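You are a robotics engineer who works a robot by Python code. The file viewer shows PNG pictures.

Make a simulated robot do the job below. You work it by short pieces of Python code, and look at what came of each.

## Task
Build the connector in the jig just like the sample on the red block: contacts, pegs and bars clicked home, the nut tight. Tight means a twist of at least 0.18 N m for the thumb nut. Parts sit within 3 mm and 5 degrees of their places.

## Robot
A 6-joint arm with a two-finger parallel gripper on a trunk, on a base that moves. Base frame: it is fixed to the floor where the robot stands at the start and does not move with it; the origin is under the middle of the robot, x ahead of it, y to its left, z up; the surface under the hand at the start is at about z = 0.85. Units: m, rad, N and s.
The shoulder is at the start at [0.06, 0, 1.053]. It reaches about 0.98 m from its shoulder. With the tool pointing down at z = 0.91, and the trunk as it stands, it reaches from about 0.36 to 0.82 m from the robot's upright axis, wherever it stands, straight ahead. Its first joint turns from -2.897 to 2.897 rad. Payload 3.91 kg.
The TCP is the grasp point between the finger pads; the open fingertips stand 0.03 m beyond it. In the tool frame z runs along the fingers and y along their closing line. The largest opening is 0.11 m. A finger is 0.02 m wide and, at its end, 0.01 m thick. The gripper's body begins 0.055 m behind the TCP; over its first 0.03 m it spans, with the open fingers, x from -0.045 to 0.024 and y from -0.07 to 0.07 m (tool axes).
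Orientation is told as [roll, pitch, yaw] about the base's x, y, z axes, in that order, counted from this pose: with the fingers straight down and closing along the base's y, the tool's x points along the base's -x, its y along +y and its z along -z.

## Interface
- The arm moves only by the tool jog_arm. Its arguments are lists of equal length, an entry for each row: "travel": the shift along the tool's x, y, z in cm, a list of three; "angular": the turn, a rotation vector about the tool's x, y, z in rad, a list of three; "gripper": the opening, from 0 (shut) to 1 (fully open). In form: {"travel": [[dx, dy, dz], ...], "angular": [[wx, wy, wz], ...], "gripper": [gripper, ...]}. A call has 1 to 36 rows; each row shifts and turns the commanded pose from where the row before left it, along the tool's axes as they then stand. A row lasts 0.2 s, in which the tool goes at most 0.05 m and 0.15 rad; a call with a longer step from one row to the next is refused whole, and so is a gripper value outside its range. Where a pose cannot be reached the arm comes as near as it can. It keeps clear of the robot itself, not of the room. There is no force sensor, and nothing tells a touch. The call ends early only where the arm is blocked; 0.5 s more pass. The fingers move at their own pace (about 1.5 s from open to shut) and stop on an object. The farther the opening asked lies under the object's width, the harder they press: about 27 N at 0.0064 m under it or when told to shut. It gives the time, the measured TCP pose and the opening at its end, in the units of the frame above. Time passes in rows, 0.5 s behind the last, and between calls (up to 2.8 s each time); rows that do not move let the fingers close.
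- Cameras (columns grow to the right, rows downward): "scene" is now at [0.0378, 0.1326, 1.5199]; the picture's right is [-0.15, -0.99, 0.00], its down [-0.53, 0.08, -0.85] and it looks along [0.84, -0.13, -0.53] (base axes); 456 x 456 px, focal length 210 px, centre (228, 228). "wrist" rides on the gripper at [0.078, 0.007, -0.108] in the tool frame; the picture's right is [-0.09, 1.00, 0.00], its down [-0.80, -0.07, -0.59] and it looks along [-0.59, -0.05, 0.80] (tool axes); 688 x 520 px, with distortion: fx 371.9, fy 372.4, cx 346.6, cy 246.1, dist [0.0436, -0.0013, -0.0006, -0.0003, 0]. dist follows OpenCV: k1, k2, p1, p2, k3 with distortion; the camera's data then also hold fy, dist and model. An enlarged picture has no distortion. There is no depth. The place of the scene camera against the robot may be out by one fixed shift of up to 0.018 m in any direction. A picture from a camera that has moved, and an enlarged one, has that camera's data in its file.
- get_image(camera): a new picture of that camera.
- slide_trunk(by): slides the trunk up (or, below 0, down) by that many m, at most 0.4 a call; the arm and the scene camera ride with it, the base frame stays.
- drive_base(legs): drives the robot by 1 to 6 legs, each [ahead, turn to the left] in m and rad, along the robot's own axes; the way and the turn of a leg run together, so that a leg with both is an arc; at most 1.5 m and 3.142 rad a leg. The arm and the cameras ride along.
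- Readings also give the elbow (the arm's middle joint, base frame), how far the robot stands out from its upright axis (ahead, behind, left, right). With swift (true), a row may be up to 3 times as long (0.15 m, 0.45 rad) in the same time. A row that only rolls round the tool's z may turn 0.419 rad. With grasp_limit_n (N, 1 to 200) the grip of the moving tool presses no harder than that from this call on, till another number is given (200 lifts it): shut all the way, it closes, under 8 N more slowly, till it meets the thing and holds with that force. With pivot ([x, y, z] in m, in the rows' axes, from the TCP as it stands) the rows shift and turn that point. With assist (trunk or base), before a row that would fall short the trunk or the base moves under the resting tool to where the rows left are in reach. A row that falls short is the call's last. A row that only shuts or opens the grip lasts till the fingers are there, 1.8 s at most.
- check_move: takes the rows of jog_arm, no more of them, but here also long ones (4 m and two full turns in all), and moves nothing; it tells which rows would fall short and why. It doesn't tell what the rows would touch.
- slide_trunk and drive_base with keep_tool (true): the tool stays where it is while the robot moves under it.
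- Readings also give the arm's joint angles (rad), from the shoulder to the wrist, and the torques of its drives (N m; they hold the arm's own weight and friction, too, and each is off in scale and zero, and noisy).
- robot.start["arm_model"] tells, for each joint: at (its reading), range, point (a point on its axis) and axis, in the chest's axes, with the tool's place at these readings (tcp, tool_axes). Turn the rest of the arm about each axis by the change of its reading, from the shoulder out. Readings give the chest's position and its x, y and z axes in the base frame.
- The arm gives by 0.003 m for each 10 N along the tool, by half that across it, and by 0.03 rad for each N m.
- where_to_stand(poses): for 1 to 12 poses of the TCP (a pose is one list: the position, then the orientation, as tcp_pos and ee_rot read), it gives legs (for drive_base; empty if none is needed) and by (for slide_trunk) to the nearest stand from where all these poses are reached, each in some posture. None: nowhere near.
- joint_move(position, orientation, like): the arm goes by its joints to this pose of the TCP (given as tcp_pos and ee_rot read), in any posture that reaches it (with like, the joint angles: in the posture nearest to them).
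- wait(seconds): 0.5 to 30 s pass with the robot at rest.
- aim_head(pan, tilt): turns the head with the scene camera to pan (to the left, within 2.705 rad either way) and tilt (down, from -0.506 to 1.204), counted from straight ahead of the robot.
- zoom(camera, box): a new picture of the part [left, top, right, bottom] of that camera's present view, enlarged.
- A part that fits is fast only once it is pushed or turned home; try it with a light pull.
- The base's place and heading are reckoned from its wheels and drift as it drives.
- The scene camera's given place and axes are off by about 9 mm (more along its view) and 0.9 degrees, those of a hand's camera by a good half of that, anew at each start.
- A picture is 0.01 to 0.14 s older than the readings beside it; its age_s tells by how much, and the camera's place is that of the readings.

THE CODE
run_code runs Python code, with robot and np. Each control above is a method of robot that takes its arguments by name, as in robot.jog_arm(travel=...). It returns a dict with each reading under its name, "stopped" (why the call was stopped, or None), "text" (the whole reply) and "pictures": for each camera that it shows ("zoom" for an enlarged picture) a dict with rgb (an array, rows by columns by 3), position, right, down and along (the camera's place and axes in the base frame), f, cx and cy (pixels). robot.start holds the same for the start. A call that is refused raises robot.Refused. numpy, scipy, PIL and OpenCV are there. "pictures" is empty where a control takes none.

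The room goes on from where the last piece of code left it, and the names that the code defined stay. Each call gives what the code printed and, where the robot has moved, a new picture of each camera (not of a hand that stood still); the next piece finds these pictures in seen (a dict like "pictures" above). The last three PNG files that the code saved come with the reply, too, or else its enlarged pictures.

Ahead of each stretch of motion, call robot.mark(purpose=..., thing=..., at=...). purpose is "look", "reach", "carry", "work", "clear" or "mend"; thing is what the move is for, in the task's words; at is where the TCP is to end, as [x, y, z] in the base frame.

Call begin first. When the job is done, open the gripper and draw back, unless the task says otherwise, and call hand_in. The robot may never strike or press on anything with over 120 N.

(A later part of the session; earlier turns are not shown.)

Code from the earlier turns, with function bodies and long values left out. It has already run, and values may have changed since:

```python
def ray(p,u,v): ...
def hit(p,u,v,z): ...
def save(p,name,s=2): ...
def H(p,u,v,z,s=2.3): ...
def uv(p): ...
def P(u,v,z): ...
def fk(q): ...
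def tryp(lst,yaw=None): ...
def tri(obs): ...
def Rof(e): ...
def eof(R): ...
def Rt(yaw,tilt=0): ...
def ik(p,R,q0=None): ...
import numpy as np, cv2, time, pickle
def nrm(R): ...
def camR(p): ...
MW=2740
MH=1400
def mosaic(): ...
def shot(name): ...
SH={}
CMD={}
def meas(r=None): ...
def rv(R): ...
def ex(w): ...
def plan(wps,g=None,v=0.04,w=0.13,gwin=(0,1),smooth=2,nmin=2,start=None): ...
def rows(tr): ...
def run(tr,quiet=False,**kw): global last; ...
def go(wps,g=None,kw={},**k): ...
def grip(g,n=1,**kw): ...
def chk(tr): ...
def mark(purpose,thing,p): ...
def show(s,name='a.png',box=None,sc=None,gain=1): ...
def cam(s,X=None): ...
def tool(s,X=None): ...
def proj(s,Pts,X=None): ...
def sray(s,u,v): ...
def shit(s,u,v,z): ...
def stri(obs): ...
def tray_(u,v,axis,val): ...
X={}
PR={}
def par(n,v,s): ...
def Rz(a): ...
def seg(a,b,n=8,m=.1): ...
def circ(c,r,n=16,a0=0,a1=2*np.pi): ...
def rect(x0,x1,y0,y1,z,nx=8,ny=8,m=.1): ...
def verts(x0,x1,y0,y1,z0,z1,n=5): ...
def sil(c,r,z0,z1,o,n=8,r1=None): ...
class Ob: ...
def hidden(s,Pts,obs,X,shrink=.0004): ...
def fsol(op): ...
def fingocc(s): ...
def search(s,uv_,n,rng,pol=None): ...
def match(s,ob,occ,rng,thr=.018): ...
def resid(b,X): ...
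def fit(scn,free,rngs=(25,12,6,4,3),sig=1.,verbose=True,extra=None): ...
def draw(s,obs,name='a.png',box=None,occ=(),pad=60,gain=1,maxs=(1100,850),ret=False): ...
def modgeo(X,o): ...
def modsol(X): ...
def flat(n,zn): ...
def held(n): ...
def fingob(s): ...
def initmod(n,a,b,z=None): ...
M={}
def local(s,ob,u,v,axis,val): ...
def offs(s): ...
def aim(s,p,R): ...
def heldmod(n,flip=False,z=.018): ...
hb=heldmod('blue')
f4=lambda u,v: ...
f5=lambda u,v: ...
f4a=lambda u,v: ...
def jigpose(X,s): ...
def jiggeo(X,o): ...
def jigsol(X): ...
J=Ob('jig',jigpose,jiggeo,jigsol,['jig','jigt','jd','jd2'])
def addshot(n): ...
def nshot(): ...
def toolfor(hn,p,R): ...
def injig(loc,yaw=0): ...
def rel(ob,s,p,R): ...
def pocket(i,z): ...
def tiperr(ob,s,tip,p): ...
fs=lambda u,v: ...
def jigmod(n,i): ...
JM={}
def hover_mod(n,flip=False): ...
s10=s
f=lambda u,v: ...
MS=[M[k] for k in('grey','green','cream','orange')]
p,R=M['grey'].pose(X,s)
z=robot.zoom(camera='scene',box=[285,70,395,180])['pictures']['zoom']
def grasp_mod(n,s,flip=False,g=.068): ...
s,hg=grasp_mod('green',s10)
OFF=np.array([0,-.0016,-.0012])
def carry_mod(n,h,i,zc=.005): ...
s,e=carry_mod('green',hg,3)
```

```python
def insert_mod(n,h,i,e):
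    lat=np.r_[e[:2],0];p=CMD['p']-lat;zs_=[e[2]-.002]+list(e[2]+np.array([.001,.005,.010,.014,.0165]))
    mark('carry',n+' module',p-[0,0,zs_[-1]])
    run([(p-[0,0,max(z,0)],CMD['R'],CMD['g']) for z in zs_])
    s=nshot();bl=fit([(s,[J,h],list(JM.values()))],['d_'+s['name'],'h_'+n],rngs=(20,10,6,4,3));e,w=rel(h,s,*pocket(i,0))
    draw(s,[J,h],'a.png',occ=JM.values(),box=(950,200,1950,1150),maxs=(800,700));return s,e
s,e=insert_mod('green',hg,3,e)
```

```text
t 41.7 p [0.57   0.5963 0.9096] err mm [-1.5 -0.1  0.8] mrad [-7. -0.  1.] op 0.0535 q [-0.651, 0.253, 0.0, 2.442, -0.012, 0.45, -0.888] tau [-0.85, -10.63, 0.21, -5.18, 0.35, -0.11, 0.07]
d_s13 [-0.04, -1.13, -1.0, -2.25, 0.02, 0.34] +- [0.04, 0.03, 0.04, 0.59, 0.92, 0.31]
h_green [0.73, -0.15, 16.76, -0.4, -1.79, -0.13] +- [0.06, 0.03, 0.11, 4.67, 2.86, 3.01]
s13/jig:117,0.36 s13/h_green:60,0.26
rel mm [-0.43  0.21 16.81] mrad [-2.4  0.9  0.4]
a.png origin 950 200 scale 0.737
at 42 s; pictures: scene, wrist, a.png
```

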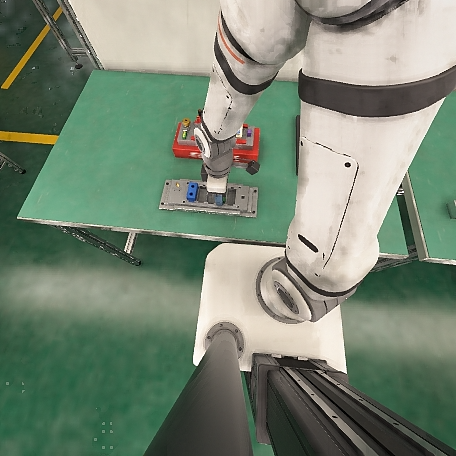

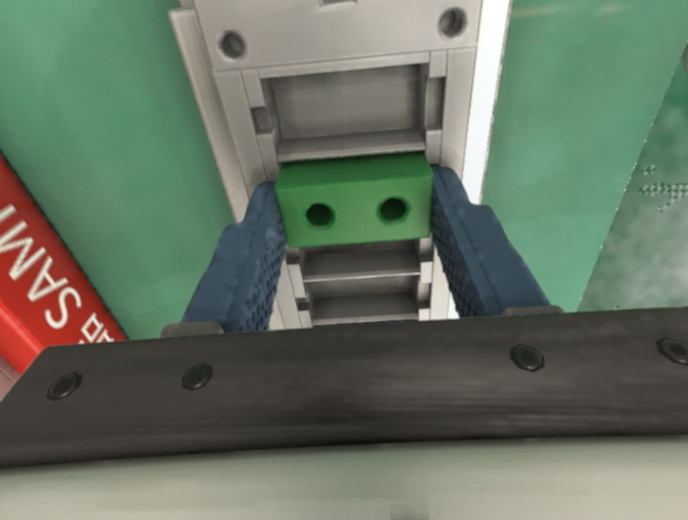

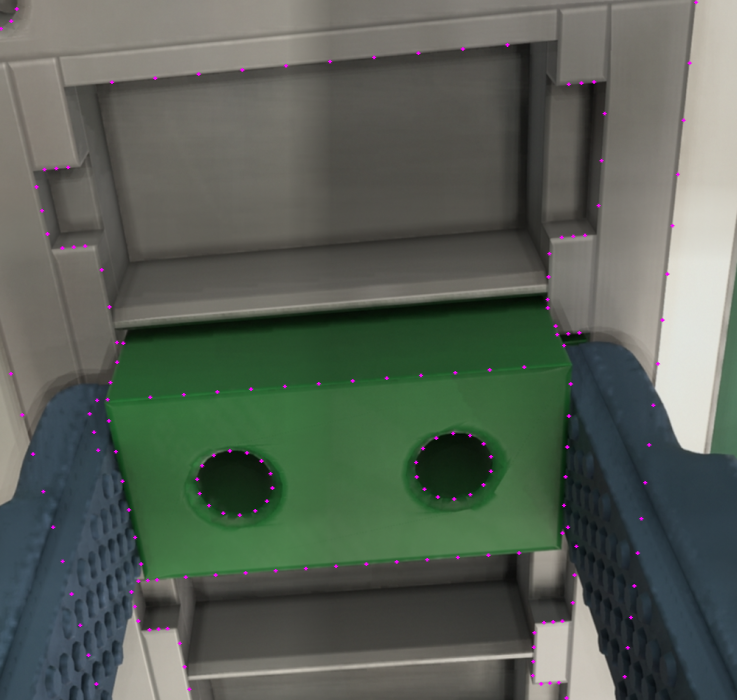

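```python
def release(thing,g,up=.0015):
    mark('clear',thing,CMD['p']+[0,0,.04])
    run([(CMD['p']+[0,0,up],CMD['R'],CMD['g']),(CMD['p']+[0,0,up],CMD['R'],g)],quiet=True)
def hover_mod(n,flip=False,g=.068):
    nm=M[n].name;pb,Rb=M[n].pose(X,None);yaw=(X[nm][2]+(np.pi if flip else 0)+np.pi)%(2*np.pi)-np.pi
    tgt=pb+[0,0,.056];p0=CMD['p'].copy();y0=eof(CMD['R'])[2]
    d=tgt-p0;d[2]=0;d/=np.linalg.norm(d)
    tr=plan([(p0+[0,0,.045],None,.025),([.65,.45,.995],Rt((y0+yaw)/2)),(tgt+[0,0,.03]-d*.03,Rt(yaw)),(tgt-OFF,None,.025)],g=g)
    mark('reach',n+' module',tgt);run(tr);s=nshot()
    MS=[M[k] for k in LEFT]
    bl=fit([(s,MS)],['d_'+s['name']],rngs=(30,15,8,4,3));draw(s,MS,'a.png',maxs=(800,700));return s
JM['green']=jigmod('green',3);X['j_green'][:3]=e+[0,-X['jd'][0],0]
LEFT=['orange','grey','cream']
release('green module',.066)
s=hover_mod('orange',True,g=.066)
```

```text
t 46.2 p [0.7426 0.2196 0.9541] err mm [-0.6 -1.2 -1. ] mrad [-1.  1. -1.] op 0.0666 q [0.38, 0.407, 0.0, 1.988, -0.002, 0.749, -0.915] tau [-0.81, -16.33, -0.14, -6.78, -0.15, -0.06, 0.11]
d_s14 [-0.26, -0.86, -1.63, 1.52, -1.22, 0.94] +- [0.06, 0.06, 0.07, 0.76, 0.78, 0.4]
s14/orange:86,0.26 s14/greyb:29,0.42 s14/cream:77,0.43
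a.png origin 466 383 scale 0.64
at 46 s; pictures: scene, wrist, a.png
```

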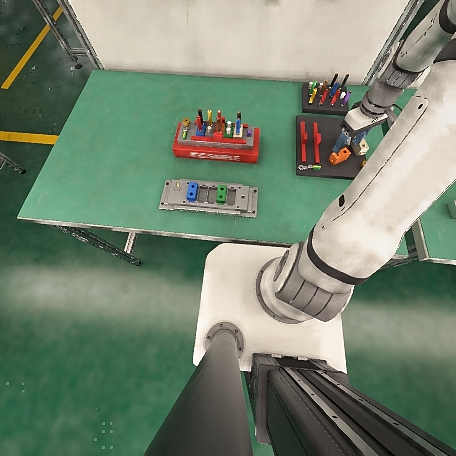

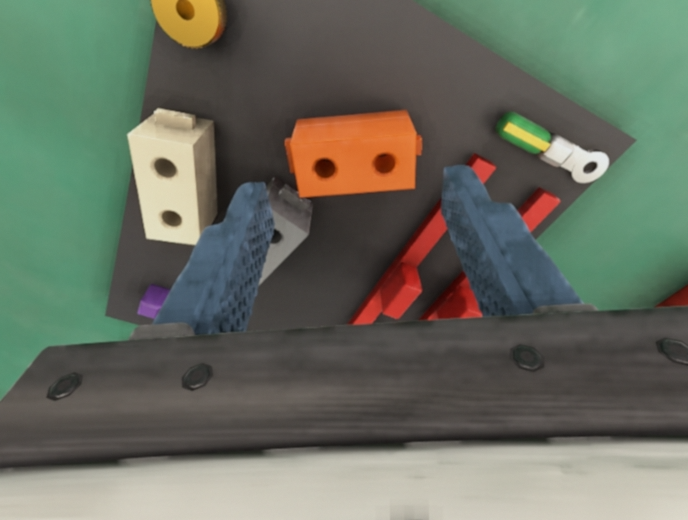

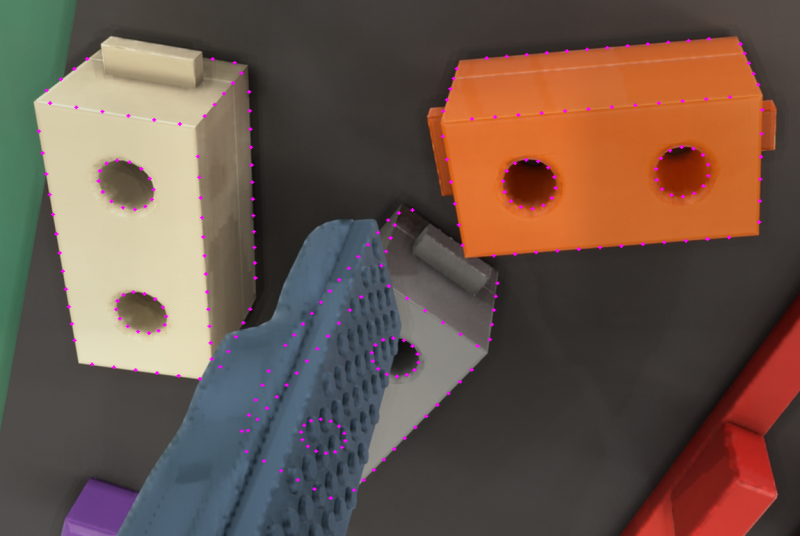

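```python
s,ho=grasp_mod('orange',s,True,g=.066)
s,e=carry_mod('orange',ho,2,zc=.021)
```

```text
t 47.4 p [0.7434 0.2205 0.915 ] err mm [ 0.6 -0.5 -0.9] mrad [0. 1. 2.] op 0.0666 q [0.38, 0.476, 0.0, 2.014, -0.002, 0.653, -0.913] tau [-0.76, -17.22, 0.34, -6.83, -0.02, -0.02, 0.06]
t 49.0 p [0.7419 0.2193 0.9142] err mm [-0.9 -1.7 -1.7] mrad [-0.  0. -4.] op 0.0533 q [0.38, 0.475, 0.0, 2.016, -0.002, 0.653, -0.906] tau [0.1, -16.48, 0.05, -6.66, 0.04, -0.03, 0.05]
h_orange [-1.13, -0.15, 17.0, 10.48, -0.07, 3138.19] +- [0.05, 0.03, 0.09, 2.0, 4.26, 1.97]
s15/h_orange:74,0.12
t 54.2 p [0.5715 0.627  0.9464] err mm [-0.4  1.   0.2] mrad [-4. -3.  5.] op 0.0533 q [-0.723, 0.195, 0.0, 2.361, -0.021, 0.59, 2.334] tau [-0.4, -11.49, 0.04, -6.01, -0.04, 0.08, 0.04]
d_s16 [-0.51, 1.82, -0.18, -2.32, -0.7, -0.74] +- [0.07, 0.05, 0.07, 0.62, 0.91, 0.3]
h_orange [-1.35, -0.12, 17.29, 6.85, -3.36, 3139.99] +- [0.06, 0.03, 0.1, 2.14, 4.33, 2.01]
s16/jig:141,0.35 s16/h_orange:74,0.39
rel mm [-0.25  2.72 21.27] mrad [-8.2 -0.  -0.4]
tip err mm [-0.21  2.53 21.26]
a.png origin 950 200 scale 0.737
at 54 s; pictures: scene, wrist, a.png
```

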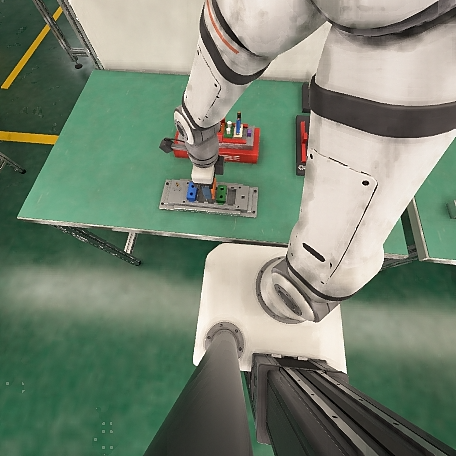

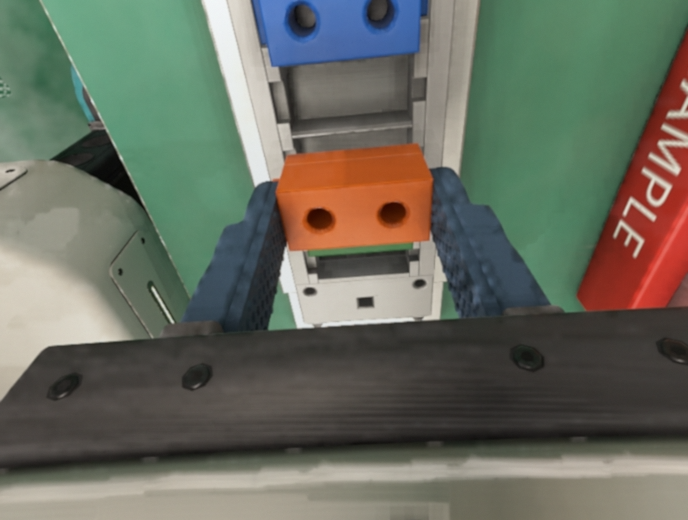

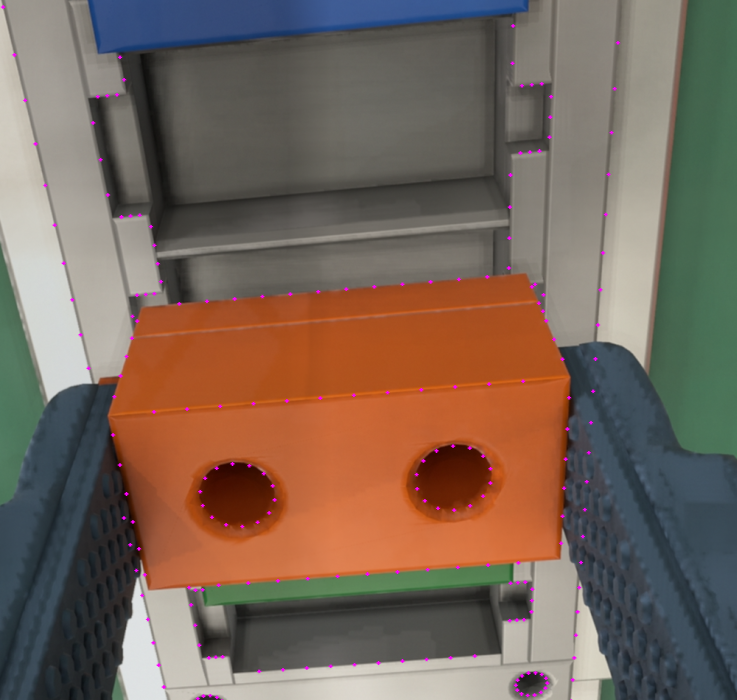

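```python
def lower_mod(n,h,i,e,zc=.004):
    p=CMD['p']-e+[0,0,zc];mark('carry',n+' module',p)
    go([(np.r_[p[:2],CMD['p'][2]-.002],None,.006),(p,None,.012)],smooth=1);s=nshot()
    bl=fit([(s,[J,h],list(JM.values()))],['d_'+s['name'],'h_'+n],rngs=(20,10,6,4,3));rel(h,s,*pocket(i,.0318))
    return s,tiperr(h,s,[0,0,-.0318],pocket(i,0)[0])
s,e=lower_mod('orange',ho,2,e)
if np.abs(e[:2]).max()<.0015: s,e=insert_mod('orange',ho,2,e)
```

```text
t 55.3 p [0.5717 0.6224 0.9284] err mm [-0.4 -1.  -0.5] mrad [-4. -1.  5.] op 0.0533 q [-0.716, 0.234, 0.0, 2.379, -0.024, 0.536, 2.328] tau [-0.8, -11.18, 0.28, -6.04, 0.08, -0.11, -0.01]
d_s17 [-0.5, 1.41, -0.01, -4.44, -1.02, -2.25] +- [0.06, 0.04, 0.06, 0.58, 0.86, 0.29]
h_orange [-0.98, -0.16, 16.94, -6.01, 1.51, 3137.8] +- [0.06, 0.03, 0.1, 2.07, 4.69, 2.03]
s17/jig:120,0.28 s17/h_orange:74,0.38
rel mm [-0.07  0.03  4.34] mrad [-18.2  -3.7   2.5]
tip err mm [ 0.03 -0.53  4.35]
t 56.7 p [0.5714 0.624  0.9088] err mm [-0.7  0.1  0.7] mrad [-3. -1.  5.] op 0.0533 q [-0.717, 0.283, 0.0, 2.388, -0.021, 0.475, 2.327] tau [-0.6, -9.41, 0.02, -3.68, -0.03, 0.0, 0.12]
d_s18 [-1.53, 1.41, -0.52, 0.26, -0.25, -2.24] +- [0.05, 0.04, 0.05, 0.55, 0.96, 0.44]
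h_orange [-1.07, -0.14, 17.05, -19.07, -3.84, 3139.92] +- [0.07, 0.03, 0.11, 4.39, 8.07, 3.34]
s18/jig:73,0.30 s18/h_orange:58,0.22
rel mm [-0.21  0.67 17.51] mrad [-19.2   0.3  -2. ]
a.png origin 950 200 scale 0.737
at 57 s; pictures: scene, wrist, a.png
```

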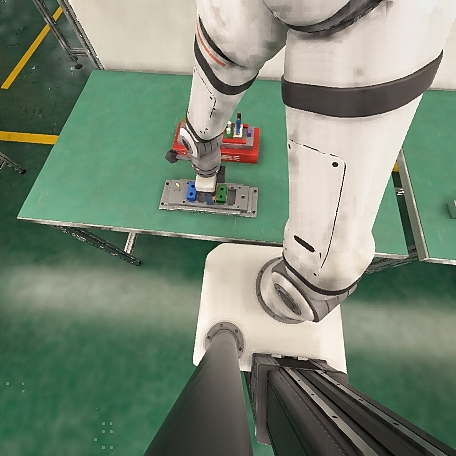

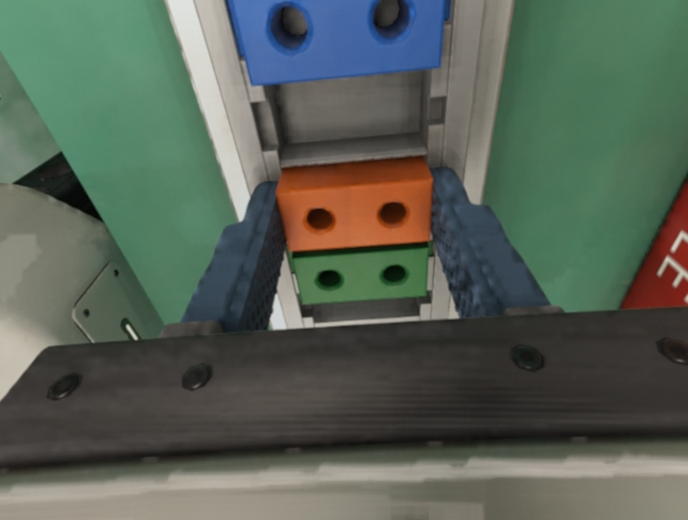

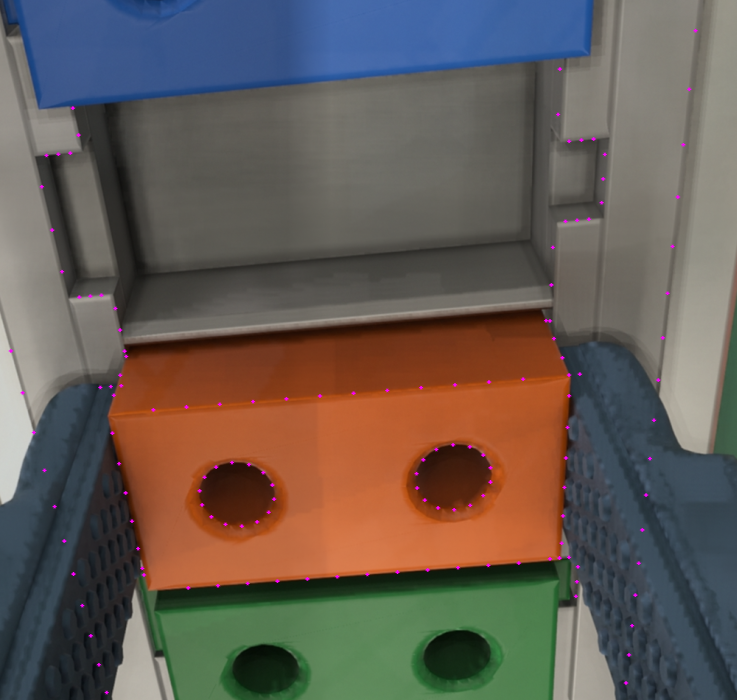

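```python
JM['orange']=jigmod('orange',2);X['j_orange'][2]=.0168
LEFT=['grey','cream']
release('orange module',.066)
s=hover_mod('grey',True,g=.066)
```

```text
t 61.4 p [0.8086 0.1944 0.9539] err mm [-0.1 -1.7 -1.2] mrad [-3. -3.  5.] op 0.0666 q [0.379, 0.541, 0.0, 1.756, -0.002, 0.841, 1.454] tau [-0.14, -18.66, 0.0, -8.26, -0.08, -0.04, 0.0]
d_s19 [-0.48, 0.35, 0.12, -0.98, -0.08, -0.62] +- [0.06, 0.05, 0.08, 0.72, 0.9, 0.49]
s19/greyb:86,0.28 s19/cream:89,0.39
a.png origin 1095 392 scale 0.847
at 61 s; pictures: scene, wrist, a.png
```

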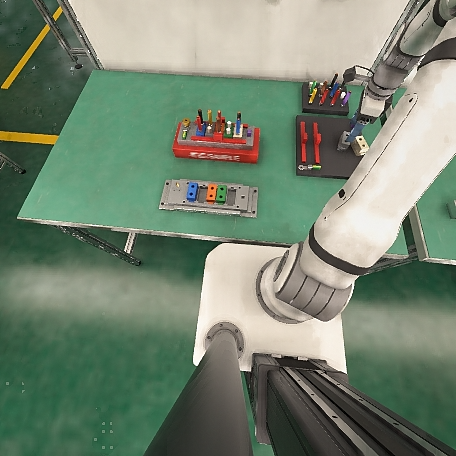

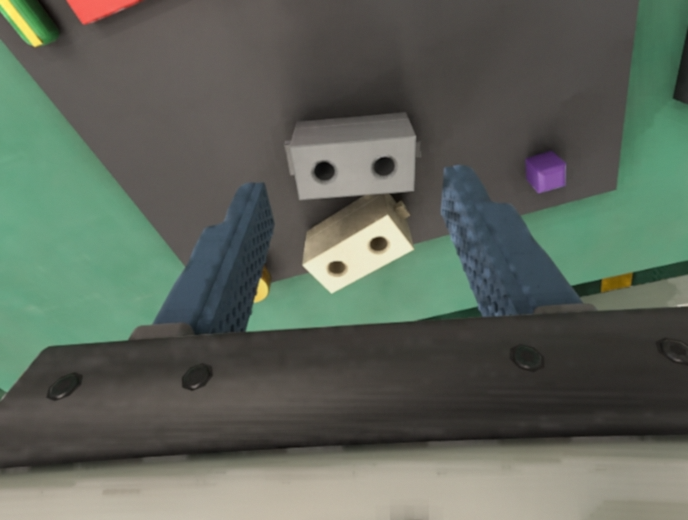

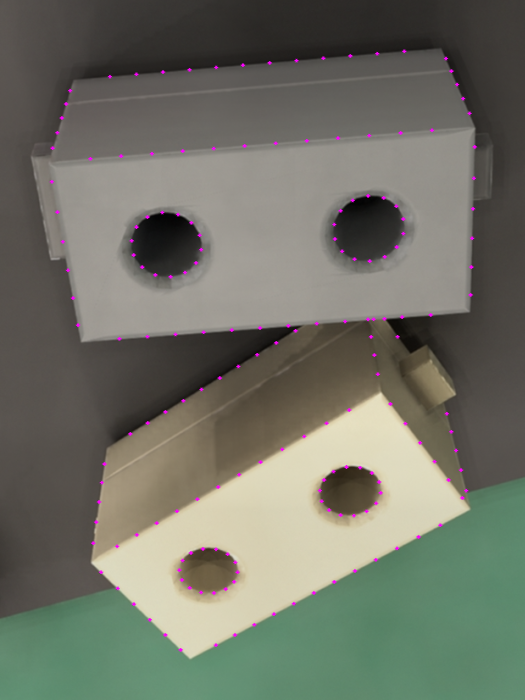

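```python
s,hgr=grasp_mod('grey',s,True,g=.066)
OFF0=OFF.copy();print(offs(SH['s16'])[0],offs(SH['s17'])[0])
OFF=np.array([-.0003,.0007,-.0008])
s,e=carry_mod('grey',hgr,1,zc=.020)
OFF=OFF0
```

```text
t 62.6 p [0.8085 0.1935 0.9151] err mm [-0.1 -1.7 -1.4] mrad [-5. -0. -1.] op 0.0666 q [0.379, 0.6, 0.0, 1.775, -0.002, 0.763, 1.463] tau [-0.49, -19.47, 0.3, -7.61, 0.02, -0.05, 0.03]
t 63.9 p [0.8092 0.1929 0.9161] err mm [ 0.7 -2.3 -0.4] mrad [-3. -2. -2.] op 0.0534 q [0.38, 0.602, 0.0, 1.772, 0.003, 0.768, 1.457] tau [-0.06, -19.96, 0.33, -7.8, -0.04, 0.0, 0.02]
h_grey [-0.15, -0.15, 18.0, -11.62, 0.48, 3138.62] +- [0.06, 0.03, 0.11, 2.06, 4.18, 1.86]
s20/h_grey:74,0.31
[-0.00023798  0.00145855 -0.00066306] [-0.00030194  0.0008929  -0.00066601]
t 68.2 p [0.5718 0.652  0.9456] err mm [-1.2 -0.6 -0.1] mrad [ 0. -1. -4.] op 0.0534 q [-0.768, 0.227, 0.0, 2.314, 0.005, 0.595, 2.36] tau [0.08, -11.51, 0.29, -6.44, -0.1, -0.04, 0.01]
d_s21 [-0.83, -0.34, -2.53, 0.21, -0.4, 0.32] +- [0.09, 0.05, 0.11, 0.85, 1.04, 0.43]
h_grey [-0.18, -0.15, 18.1, -13.63, -0.4, 3138.99] +- [0.06, 0.03, 0.11, 2.52, 5.05, 2.21]
s21/jig:84,0.87 s21/h_grey:72,0.22
rel mm [ 0.51 -2.68 17.79] mrad [-1.2  0.4 -2.6]
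tip err mm [ 0.41 -2.68 17.8 ]
a.png origin 950 200 scale 0.737
at 68 s; pictures: scene, wrist, a.png
```

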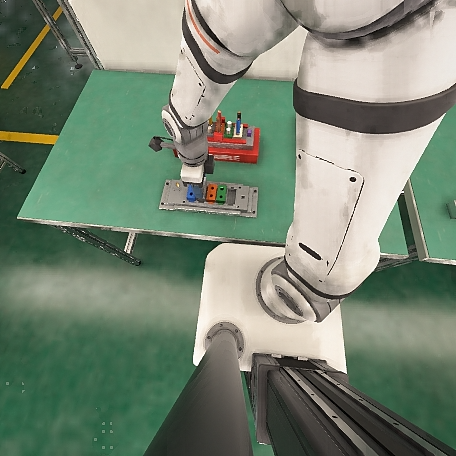

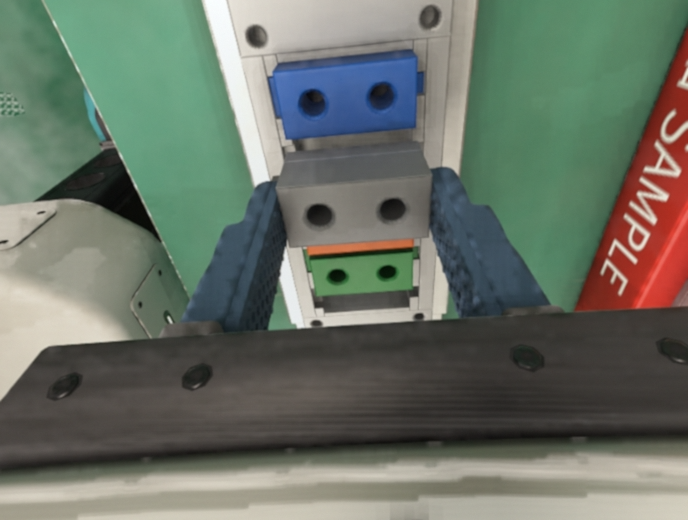

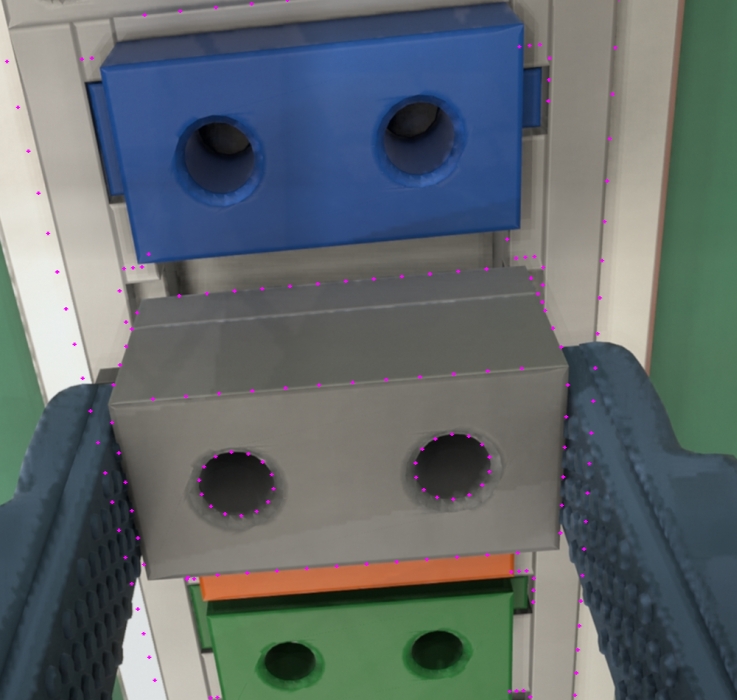

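```python
src=r'''
def grads(s):
    if 'gx' not in s:
        g=cv2.GaussianBlur(s['im'].astype(np.float32)/255,(0,0),1.6);w=1/np.maximum(np.sqrt(cv2.GaussianBlur(g.mean(2),(0,0),3)),.25)[...,None]
        s['gx']=(cv2.Sobel(g,cv2.CV_32F,1,0)/8*w).astype(np.float16);s['gy']=(cv2.Sobel(g,cv2.CV_32F,0,1)/8*w).astype(np.float16)
    return s['gx'],s['gy']
def coarse(s,obs,occ=(),r=(.004,.004,.002),st=.0003):
    """best common shift of the objects (bench axes)"""
    gx,gy=grads(s);Pts=[];T=[]
    for ob in obs:
        a,b=ob.pts(X,s)
        if len(a)==0: continue
        k=~hidden(s,a,list(obs)+list(occ),X)&~hidden(s,a,[fingocc(s)],X,0);Pts.append(a[k]);T.append(b[k])
    Pts=np.vstack(Pts);T=np.vstack(T);a=proj(s,Pts,X);dep=(Pts-cam(s,X)[0])@cam(s,X)[1][:,2]
    k=(dep>.03)&(a[:,0]>90)&(a[:,0]<2650)&(a[:,1]>70)&(a[:,1]<1330-a[:,0]*.0595);Pts,T,a=Pts[k],T[k],a[k]
    t=proj(s,Pts+T*1e-4,X)-a;t/=np.linalg.norm(t,axis=1)[:,None];n=np.c_[-t[:,1],t[:,0]]
    G=np.stack(np.meshgrid(np.arange(-r[0],r[0]+1e-9,st),np.arange(-r[1],r[1]+1e-9,st),np.arange(-r[2],r[2]+1e-9,.001),indexing='ij'),-1).reshape(-1,3)
    q=proj(s,(Pts[None]+G[:,None]).reshape(-1,3),X).round().astype(int);q[:,0]=q[:,0].clip(0,MW-1);q[:,1]=q[:,1].clip(0,MH-1)
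    nn=np.tile(n,(len(G),1)).astype(np.float32);m=np.linalg.norm(gx[q[:,1],q[:,0]].astype(np.float32)*nn[:,:1]+gy[q[:,1],q[:,0]].astype(np.float32)*nn[:,1:],axis=1)
    sc=np.minimum(m,.04).reshape(len(G),-1).mean(1);return G[sc.argmax()]
def locate(s,obs,occ=(),free=(),verbose=True,extra_obs=()):
    X['d_'+s['name']][:]=0;d=coarse(s,obs,list(occ)+list(extra_obs));X['d_'+s['name']][:3]-=d
    return fit([(s,list(obs)+list(extra_obs),list(occ))],['d_'+s['name']]+list(free),rngs=(8,5,4,3),verbose=verbose)
def slim(keep=3):
    for s in list(SH.values())[:-keep]:
        for k in('g','gx','gy'): s.pop(k,None)
'''
open('lib8.py','w').write(src);exec(src)
bl=locate(s,[J]+list(JM.values()),extra_obs=[hgr],free=['h_grey','j_green','j_blue'])
rel(hgr,s,*pocket(1,.0318));e=tiperr(hgr,s,[0,0,-.0318],pocket(1,0)[0])
draw(s,[J,hgr]+list(JM.values()),'a.png',box=(950,100,1950,1150),maxs=(800,800))
```

```text
d_s21 [-1.29, 3.16, 0.21, -3.35, -0.14, -0.35] +- [0.07, 0.04, 0.05, 0.51, 0.9, 0.24]
h_grey [-0.18, -0.15, 18.1, -13.6, -0.38, 3138.98] +- [0.06, 0.03, 0.11, 2.52, 5.05, 2.21]
j_green [-0.31, -29.55, 16.61, 0.06, 1.57, 0.73] +- [0.04, 0.16, 0.19, 3.46, 5.26, 4.25]
j_blue [-0.25, 60.82, 16.87, 0.2, 0.52, -0.13] +- [0.04, 0.04, 0.15, 5.08, 6.29, 1.88]
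s21/jig:144,0.38 s21/j_blue:66,0.22 s21/j_green:66,0.37 s21/j_orange:14,0.30 s21/h_grey:72,0.22
rel mm [-0.04  0.74 20.54] mrad [-4.8  0.6 -3.2]
tip err mm [-0.06  0.64 20.54]
a.png origin 950 100 scale 0.762
at 68 s; pictures: a.png
```

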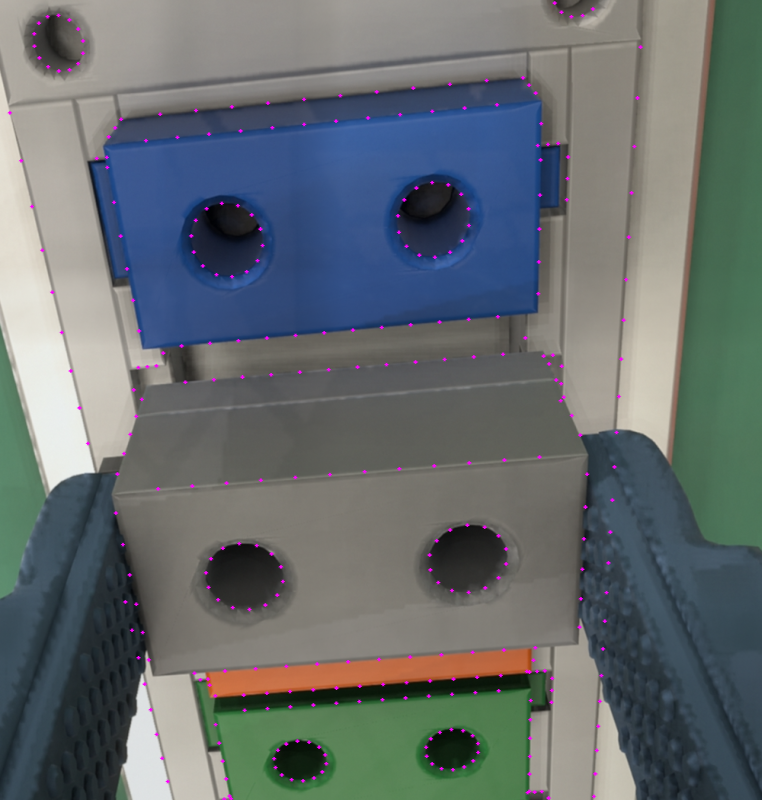

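```python
def jfit(s,h,n,verbose=True):
    return locate(s,[J]+list(JM.values()),extra_obs=[h],free=[h.name],verbose=verbose)
def lower_mod(n,h,i,e,zc=.004):
    p=CMD['p']-e+[0,0,zc];mark('carry',n+' module',p)
    go([(np.r_[p[:2],CMD['p'][2]-.002],None,.006),(p,None,.012)],smooth=1);s=nshot()
    jfit(s,h,n);rel(h,s,*pocket(i,.0318))
    return s,tiperr(h,s,[0,0,-.0318],pocket(i,0)[0])
def insert_mod(n,h,i,e):
    lat=np.r_[e[:2],0];p=CMD['p']-lat;zs_=[e[2]-.002]+list(e[2]+np.array([.001,.005,.010,.014,.0165]))
    mark('carry',n+' module',p-[0,0,zs_[-1]])
    run([(p-[0,0,max(z,0)],CMD['R'],CMD['g']) for z in zs_])
    s=nshot();jfit(s,h,n);e,w=rel(h,s,*pocket(i,0))
    draw(s,[J,h]+list(JM.values()),'a.png',box=(950,100,1950,1150),maxs=(700,700));return s,e
def carry_mod(n,h,i,zc=.005,off=OFF):
    p,R=toolfor('h_'+n,*pocket(i,.0318+zc));p=p-off;p0=CMD['p'].copy()
    y0=eof(CMD['R'])[2];y1=eof(R)[2]
    tr=plan([(p0+[0,0,.06],None,.025),([.68,.42,.995],Rt((y0+y1)/2)),(np.r_[p[0]+.005,p[1]-.015,.985],R),(p+[0,0,.025],R,.025),(p,R,.015)])
    mark('carry',n+' module',p);run(tr);s=nshot()
    jfit(s,h,n);rel(h,s,*pocket(i,.0318))
    e=tiperr(h,s,[0,0,-.0318],pocket(i,0)[0])
    draw(s,[J,h]+list(JM.values()),'a.png',box=(950,100,1950,1150),maxs=(700,700));return s,e
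s,e=lower_mod('grey',hgr,1,e)
if np.abs(e[:2]).max()<.0015: s,e=insert_mod('grey',hgr,1,e)
```

```text
t 69.1 p [0.5732 0.652  0.9283] err mm [ 0.1 -0.  -0.9] mrad [ 1. -2.  0.] op 0.0534 q [-0.766, 0.265, 0.0, 2.328, 0.005, 0.545, 2.358] tau [-0.29, -12.6, 0.12, -6.0, 0.04, -0.13, -0.02]
d_s22 [-0.33, 2.74, 0.2, -3.75, -0.3, -0.04] +- [0.04, 0.02, 0.04, 0.44, 0.68, 0.23]
h_grey [-0.34, -0.14, 18.32, -33.22, -6.97, 3140.6] +- [0.06, 0.03, 0.11, 2.17, 5.02, 2.09]
s22/jig:97,0.39 s22/j_blue:68,0.37 s22/j_green:64,0.25 s22/j_orange:40,1.53 s22/h_grey:74,0.38
rel mm [ 0.03 -0.58  2.89] mrad [-17.4   5.3  -4.7]
tip err mm [-0.18 -1.12  2.9 ]
t 70.6 p [0.574  0.6512 0.9111] err mm [ 0.7 -1.9  1.3] mrad [ 1.  2. -1.] op 0.0534 q [-0.764, 0.309, 0.0, 2.335, 0.009, 0.49, 2.351] tau [-0.69, -10.41, 0.12, -5.07, -0.09, 0.0, 0.07]
d_s23 [0.01, 0.89, -1.43, -3.47, -0.05, -1.23] +- [0.03, 0.02, 0.03, 0.49, 0.72, 0.31]
h_grey [-0.22, -0.17, 18.11, -24.41, 10.09, 3135.16] +- [0.09, 0.04, 0.15, 5.34, 13.74, 5.33]
s23/jig:74,0.56 s23/j_blue:70,0.47 s23/j_green:26,0.45 s23/j_orange:65,1.23 s23/h_grey:56,0.24
rel mm [ 0.36 -0.11 16.86] mrad [-10.1  -6.    2.7]
a.png origin 950 100 scale 0.667
at 71 s; pictures: scene, wrist, a.png
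```

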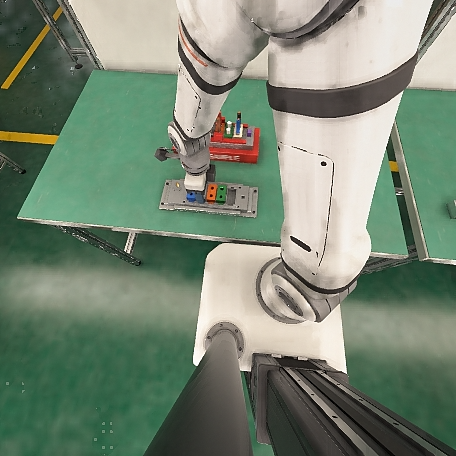

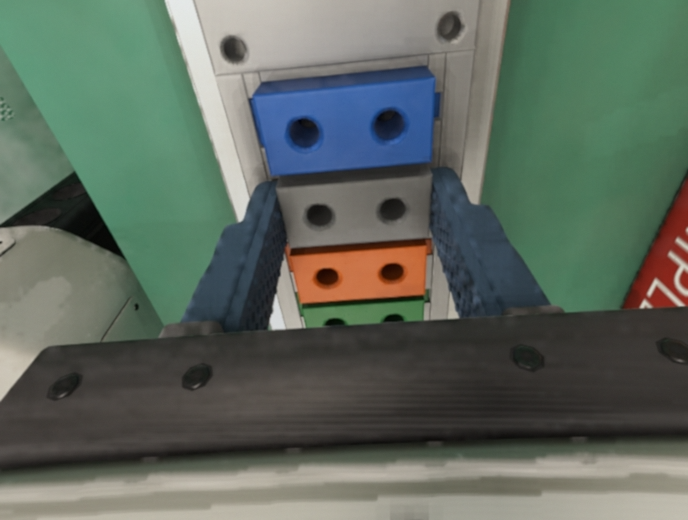

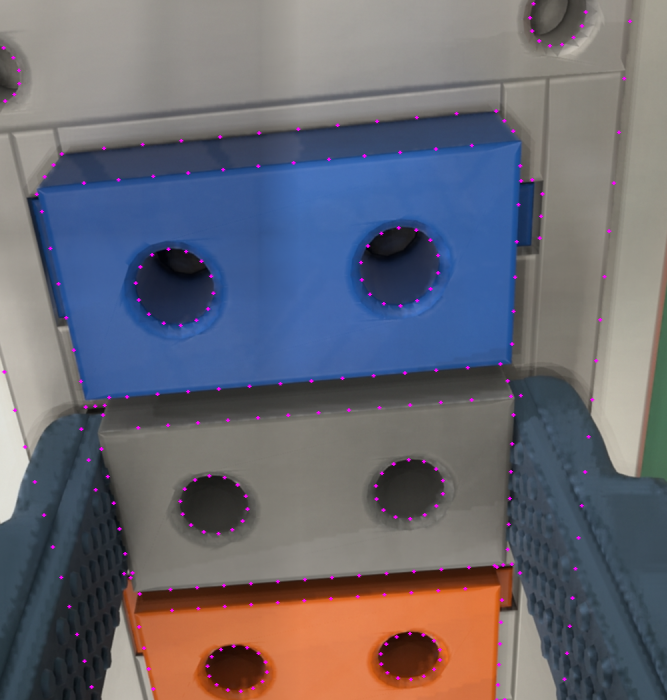

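```python
JM['grey']=jigmod('grey',1);X['j_grey'][2]=.0168
LEFT=['cream']
release('grey module',.066)
s=hover_mod('cream',True,g=.066);slim()
```

```text
t 75.7 p [0.7925 0.1472 0.9567] err mm [-0.9 -1.2  1.6] mrad [-4.  3. -3.] op 0.0665 q [0.468, 0.552, 0.0, 1.728, -0.005, 0.86, 0.836] tau [-0.69, -19.03, 0.33, -7.82, -0.04, -0.01, 0.09]
d_s24 [1.17, 0.08, -0.55, 0.55, 0.17, 0.34] +- [0.07, 0.09, 0.12, 0.94, 1.07, 0.91]
s24/cream:86,0.30
a.png origin 1090 384 scale 1.303
at 76 s; pictures: scene, wrist, a.png
```

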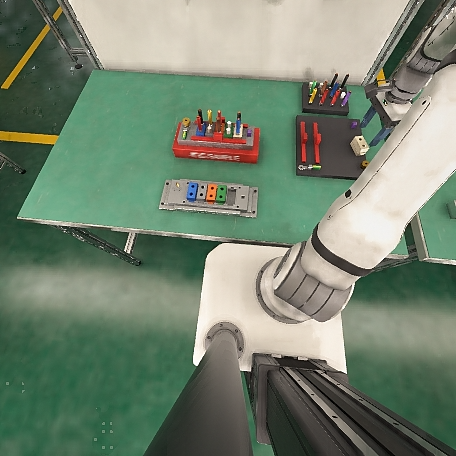

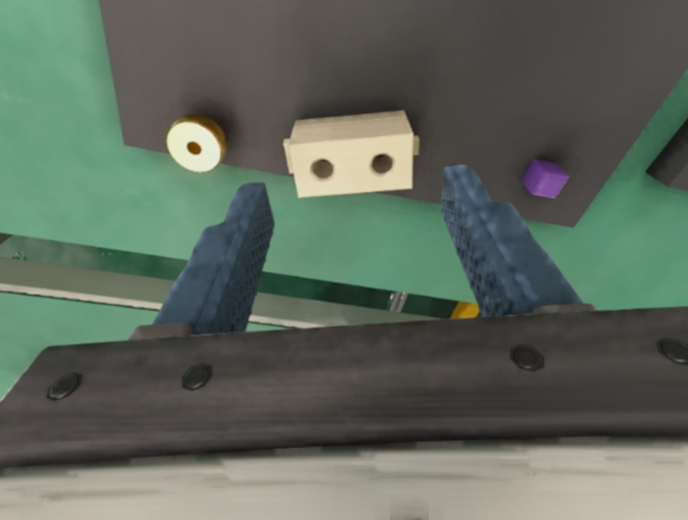

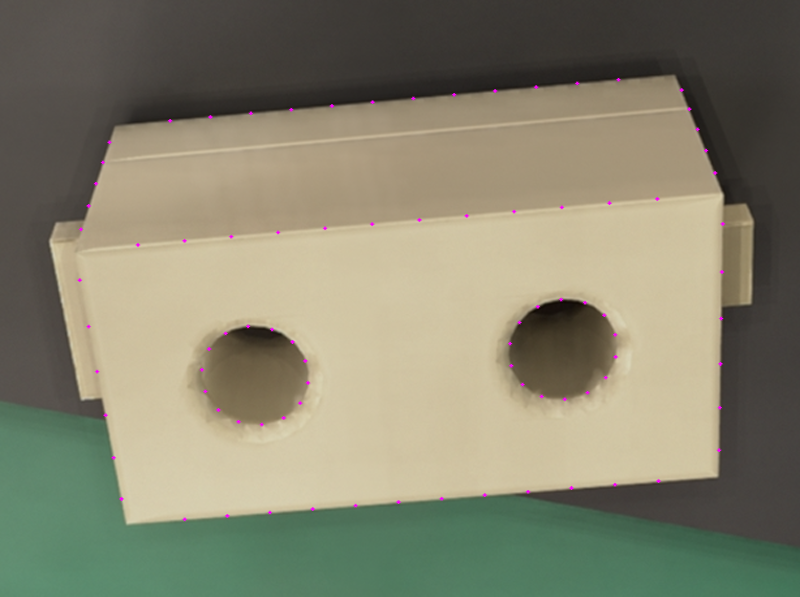

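```python
s,hc=grasp_mod('cream',s,True,g=.066)
s,e=carry_mod('cream',hc,4,zc=.006,off=np.array([-.0003,.0007,-.0008]))
```

```text
t 77.2 p [0.7922 0.1462 0.9156] err mm [-0.5 -1.3  1.2] mrad [3. 4. 3.] op 0.0665 q [0.473, 0.616, 0.0, 1.751, 0.003, 0.778, 0.815] tau [-0.53, -19.47, -0.05, -7.71, 0.01, -0.05, 0.08]
t 78.4 p [0.7925 0.1461 0.9152] err mm [-0.3 -1.3  0.8] mrad [3. 4. 3.] op 0.0534 q [0.473, 0.618, 0.0, 1.751, 0.003, 0.777, 0.815] tau [-0.46, -19.4, 0.43, -7.54, 0.0, 0.01, 0.07]
h_cream [0.07, -0.14, 16.25, -9.8, 1.19, 3143.87] +- [0.06, 0.03, 0.1, 2.04, 4.21, 1.88]
s25/h_cream:74,0.34
t 82.7 p [0.5702 0.5611 0.9298] err mm [-0.5 -0.7 -0.4] mrad [ 2. -3. -1.] op 0.0534 q [-0.56, 0.157, 0.0, 2.491, 0.003, 0.489, 2.145] tau [-0.08, -9.44, -0.05, -6.25, -0.05, -0.08, 0.04]
d_s26 [-0.85, 1.78, -0.03, 1.12, 0.58, -1.7] +- [0.05, 0.03, 0.06, 0.74, 0.84, 0.63]
h_cream [-0.29, -0.15, 16.59, 5.38, -0.72, 3145.06] +- [0.06, 0.03, 0.1, 2.09, 4.28, 1.96]
s26/jig:45,0.53 s26/j_green:68,0.35 s26/j_orange:26,1.30 s26/h_cream:73,0.33
rel mm [-0.64 -0.75  5.57] mrad [10.2 -0.6 -3.2]
tip err mm [-0.64 -0.4   5.57]
a.png origin 950 100 scale 0.667
at 83 s; pictures: scene, wrist, a.png
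```

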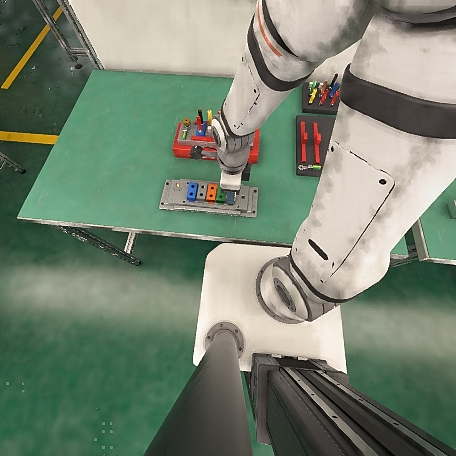

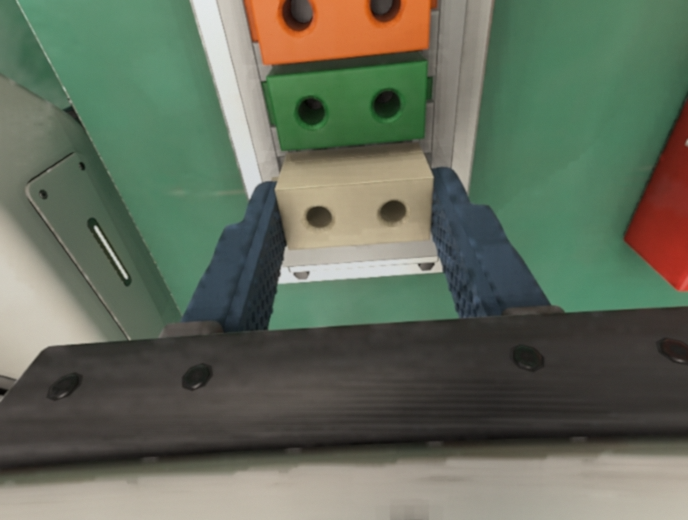

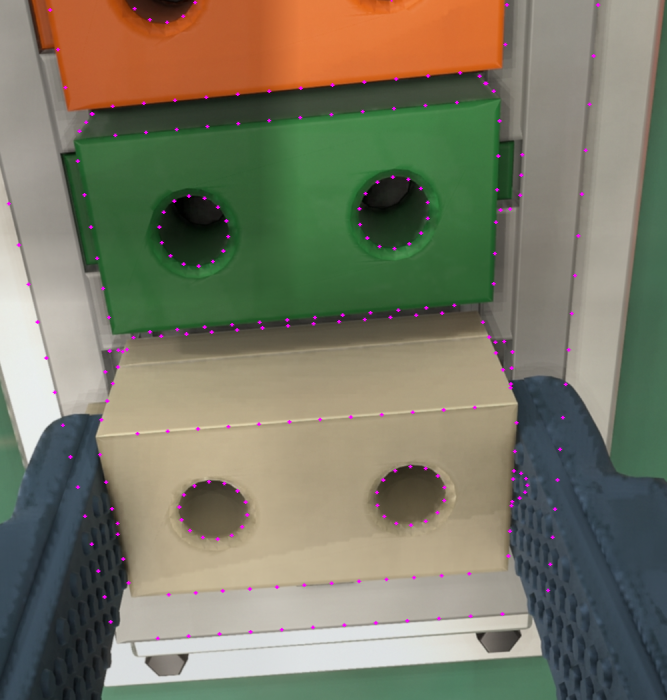

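```python
S=lambda i:SH['s%d'%i]
M0=[M['cream'],M['grey0'],M['green'],M['blue'],M['orange']]
Jb,Jg,Jo,Jy=JM['blue'],JM['green'],JM['orange'],JM['grey']
scn=[(S(0),M0+[fingob(S(0))]),(S(1),M0),(S(2),M0),(S(3),[M['grey0'],M['green']],[hb]),(S(4),[J],[hb]),(S(5),[J],[hb]),(S(6),[J],[hb]),(S(7),[J],[hb]),(S(8),[J],[hb]),(S(9),[J,Jb]),
(S(10),[M[k] for k in('grey','green','cream','orange')]),(S(12),[J,Jb],[hg]),(S(13),[J],[hg,Jb]),(S(14),[M[k] for k in('grey','cream','orange')]),
(S(16),[J,Jb,Jg],[ho]),(S(17),[J,Jb,Jg],[ho]),(S(18),[J,Jb,Jg],[ho]),(S(19),[M['grey'],M['cream']]),(S(21),[J,Jb,Jg,Jo],[hgr]),(S(22),[J,Jb,Jg,Jo],[hgr]),(S(23),[J,Jb,Jg,Jo],[hgr]),(S(24),[M['cream']]),(S(26),[J,Jg,Jo],[hc])]
t0=time.time()
PR['fg']=(np.array([.02,.03,0]),np.array([.002,.0002,.0003]))
bl=fit(scn,['he_r','he_t','he_f','fg','jig','jigt','jd','jd2','j_blue','j_green','j_orange','mod','zm','greyb','cream','grey','green','blue','orange']+['d_'+c[0]['name'] for c in scn],rngs=(6,4,3),verbose=2);print(time.time()-t0)
print(np.std([X['d_'+c[0]['name']] for c in scn],0).round(4))
for c in scn:
    s_=c[0]
    if 'cp' in s_: print(s_['name'],round(eof(s_['cR'])[2],2),(offs(s_)[0]*1e3).round(1),(rv(offs(s_)[1])*1e3).round(1),'reading',((s_['p']-tool(s_)[0])*1e3).round(1))
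slim()
```

```text
he_r [-4.45, -3.76, -1.26] +- [0.37, 0.43, 0.71]
he_t [-5.36, -4.36, 10.29] +- [0.23, 0.1, 0.67]
he_f [0.19] +- [0.73]
fg [17.74, 30.0, 0.12] +- [0.88, 0.2, 0.27]
jig [572.15, 622.21, 875.79, -24.72] +- [0.21, 0.21, 0.75, 0.77]
jigt [0.6, 0.31] +- [0.41, 0.52]
jd [30.05, 13.49, 27.47, 8.7, 4.69, 5.61, 42.1, -112.33, 135.28] +- [0.06, 0.03, 0.06, 0.02, 0.01, 0.02, 0.09, 0.24, 0.28]
jd2 [33.85, 83.14, 3.26, 0.8, -96.0, 4.5, 0.0] +- [0.07, 0.17, 0.01, 0.03, 2.0, 1.0, 1.0]
j_blue [-0.3, 60.47, 16.12, -0.77, 0.34, -0.13] +- [0.02, 0.12, 0.06, 1.89, 1.65, 0.52]
j_green [-0.35, -29.72, 16.08, -3.95, 0.78, 0.2] +- [0.02, 0.08, 0.08, 1.44, 1.84, 1.29]
j_orange [-0.38, -0.25, 16.08, -6.18, -0.37, 2.52] +- [0.03, 0.05, 0.08, 2.2, 2.43, 1.41]
mod [26.1, 54.06, 31.86, 27.02, 4.67, 1.08] +- [0.05, 0.11, 0.08, 0.06, 0.01, 0.02]
zm [897.92] +- [0.8]
greyb [808.31, 194.56, 1300.75] +- [0.31, 0.29, 1.14]
cream [793.12, 146.96, -4444.06] +- [0.31, 0.3, 1.05]
grey [837.71, 201.44, 1317.5] +- [0.32, 0.29, 1.41]
green [852.38, 250.16, -4596.23] +- [0.33, 0.32, 1.2]
blue [915.74, 210.79, 17.58] +- [0.39, 0.3, 1.54]
orange [742.81, 219.32, -2614.32] +- [0.33, 0.3, 1.08]
s0/cream:88,0.37 s0/grey:95,0.34 s0/green:89,0.41 s0/blue:42,0.66 s0/orange:51,0.37 s0/fing:48,0.09 s1/cream:88,0.19 s1/grey:82,0.20 s1/green:94,0.18 s1/blue:88,0.31 s1/orange:24,0.10 s2/grey:14,0.17 s2/green:39,0.20 s2/blue:86,0.15 s3/grey:17,0.16 s3/green:40,0.26 s4/jig:196,0.30 s5/jig:88,0.09 s6/jig:80,0.09 s7/jig:77,0.11 s8/jig:77,0.16 s9/jig:126,0.15 s9/j_blue:70,0.27 s10/greyb:94,0.16 s10/green:92,0.23 s10/cream:22,0.16 s10/orange:92,0.36 s12/jig:139,0.29 s12/j_blue:6,0.26 s13/jig:118,0.28 s14/greyb:33,0.12 s14/cream:79,0.17 s14/orange:86,0.19 s16/jig:148,0.21 s16/j_blue:41,0.33 s16/j_green:14,0.07 s17/jig:124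,0.18 s17/j_blue:36,0.27 s17/j_green:32,0.28 s18/jig:79,0.24 s18/j_blue:44,0.44 s18/j_green:64,0.14 s19/greyb:86,0.31 s19/cream:88,0.22 s21/jig:141,0.25 s21/j_blue:66,0.34 s21/j_green:66,0.19 s21/j_orange:14,0.21 s22/jig:96,0.22 s22/j_blue:68,0.29 s22/j_green:64,0.16 s22/j_orange:38,0.18 s23/jig:72,0.33 s23/j_blue:70,0.18 s23/j_green:26,0.15 s23/j_orange:65,0.20 s24/cream:86,0.26 s26/jig:50,0.19 s26/j_green:68,0.26 s26/j_orange:35,0.21
20.07160186767578
[0.0007 0.0006 0.0007 0.0007 0.0005 0.0008]
s2 0.01 [-0.1  0.1 -1.7] [-2.6  4.4 -1.2] reading [-0.  -1.6 -0.6]
s3 0.02 [-0.5 -1.6 -1.1] [-3.2 -3.7 -4.7] reading [-0.6 -0.8  0. ]
s4 1.57 [-1.1 -0.6 -0.9] [-0.7  4.1  1.2] reading [-0.7  0.9 -0.4]
s5 1.55 [ 0.8 -1.5 -0.9] [ 2.1 -3.   0.9] reading [-1.3 -0.4 -0.7]
s6 1.54 [ 0.2 -1.9 -1.4] [-2.5  3.9  1.6] reading [0.5 0.5 0.5]
s7 1.54 [ 0.5 -1.9 -0.6] [-5.5  2.8  1.7] reading [-0.2  0.1 -0.9]
s8 1.54 [-0.1 -2.1  4.3] [-1.7 -2.4  1.7] reading [-0.1  1.5  0.8]
s9 1.54 [ 0.9 -2.2 -0.5] [-2.  -2.   1.5] reading [-0.8  0.3 -0.3]
s10 1.32 [ 0.7 -1.1 -0.4] [-2.2 -0.4  1. ] reading [-1.   0.3  0. ]
s12 1.55 [-0.  -2.4 -1.1] [-3.8 -1.1 -2. ] reading [-0.9  0.1 -1.3]
s13 1.55 [-0.5 -2.3  0.3] [-6.1 -0.7  0.3] reading [-1.   2.2  0.5]
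s14 0.53 [ 0.5 -1.5  0.3] [0.2 0.1 1.6] reading [-1.   0.3 -1.3]
s16 -1.6 [-0.1 -0.3 -0.6] [-3.9 -2.   2.3] reading [-0.3  1.3  0.9]
s17 -1.6 [-0.1 -0.9 -0.5] [-4.1 -1.8  2.8] reading [-0.4 -0.1 -0. ]
s18 -1.6 [-0.4 -1.   1.4] [-0.7 -2.2  1.6] reading [-0.3  1.1 -0.7]
s19 -1.84 [-0.5 -1.2 -0.4] [-1.5 -0.8  3.4] reading [ 0.4 -0.5 -0.8]
s21 -1.6 [-0.1 -0.3  0.1] [ 0.1  0.8 -2.2] reading [-1.  -0.3 -0.2]
s22 -1.6 [-0.2 -0.8 -0.7] [-0.1  0.8 -2. ] reading [ 0.3  0.8 -0.2]
s23 -1.6 [ 0.  -1.6  0.6] [ 2.   0.9 -0.5] reading [ 0.7 -0.2  0.7]
s24 -1.3 [ 0.4 -1.   1.9] [-3.8  2.4 -3.6] reading [-1.3 -0.2 -0.2]
s26 -1.59 [-0.7 -1.1 -0.6] [-0.2 -1.8 -0.9] reading [0.2 0.5 0.2]
at 83 s; pictures: none, as the robot has not moved
```

```python
s=S(26);X['j_grey'][:3]=[-.0003,.030,.0161]
for k in JM: PR['j_'+k][0][:]=np.r_[X['j_'+k][:3],0,0,0];PR['j_'+k][1][:]=[.0005,.0005,.0003,.005,.005,.01]
bl=fit([(s,[hc])],['h_cream'],rngs=(8,5,3))
e=tiperr(hc,s,[0,0,-.0319],pocket(4,0)[0]);e[2]+=.001
s,e=insert_mod('cream',hc,4,e)
```

```text
h_cream [0.42, -0.08, 16.83, -0.16, 2.18, 3143.74] +- [0.05, 0.03, 0.09, 1.99, 3.95, 1.77]
s26/h_cream:76,0.25
tip err mm [-0.65 -0.93  5.14]
t 84.1 p [0.5694 0.5612 0.908 ] err mm [-1.9 -1.5  0.4] mrad [ 2. -2. -1.] op 0.0534 q [-0.559, 0.218, 0.0, 2.499, 0.007, 0.419, 2.142] tau [-0.23, -8.45, 0.26, -3.69, 0.08, 0.17, -0.04]
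d_s27 [-1.0, -0.76, -0.85, 1.09, 0.12, 0.75] +- [0.03, 0.02, 0.04, 0.5, 0.69, 0.44]
h_cream [0.57, -0.09, 16.8, -30.57, 7.38, 3140.58] +- [0.07, 0.04, 0.13, 5.17, 12.66, 4.79]
s27/jig:39,0.13 s27/j_green:70,0.34 s27/j_orange:40,0.19 s27/h_cream:57,0.21
rel mm [ 0.13 -0.32 16.18] mrad [-15.   -6.5   1.8]
a.png origin 950 100 scale 0.667
at 84 s; pictures: scene, wrist, a.png
```

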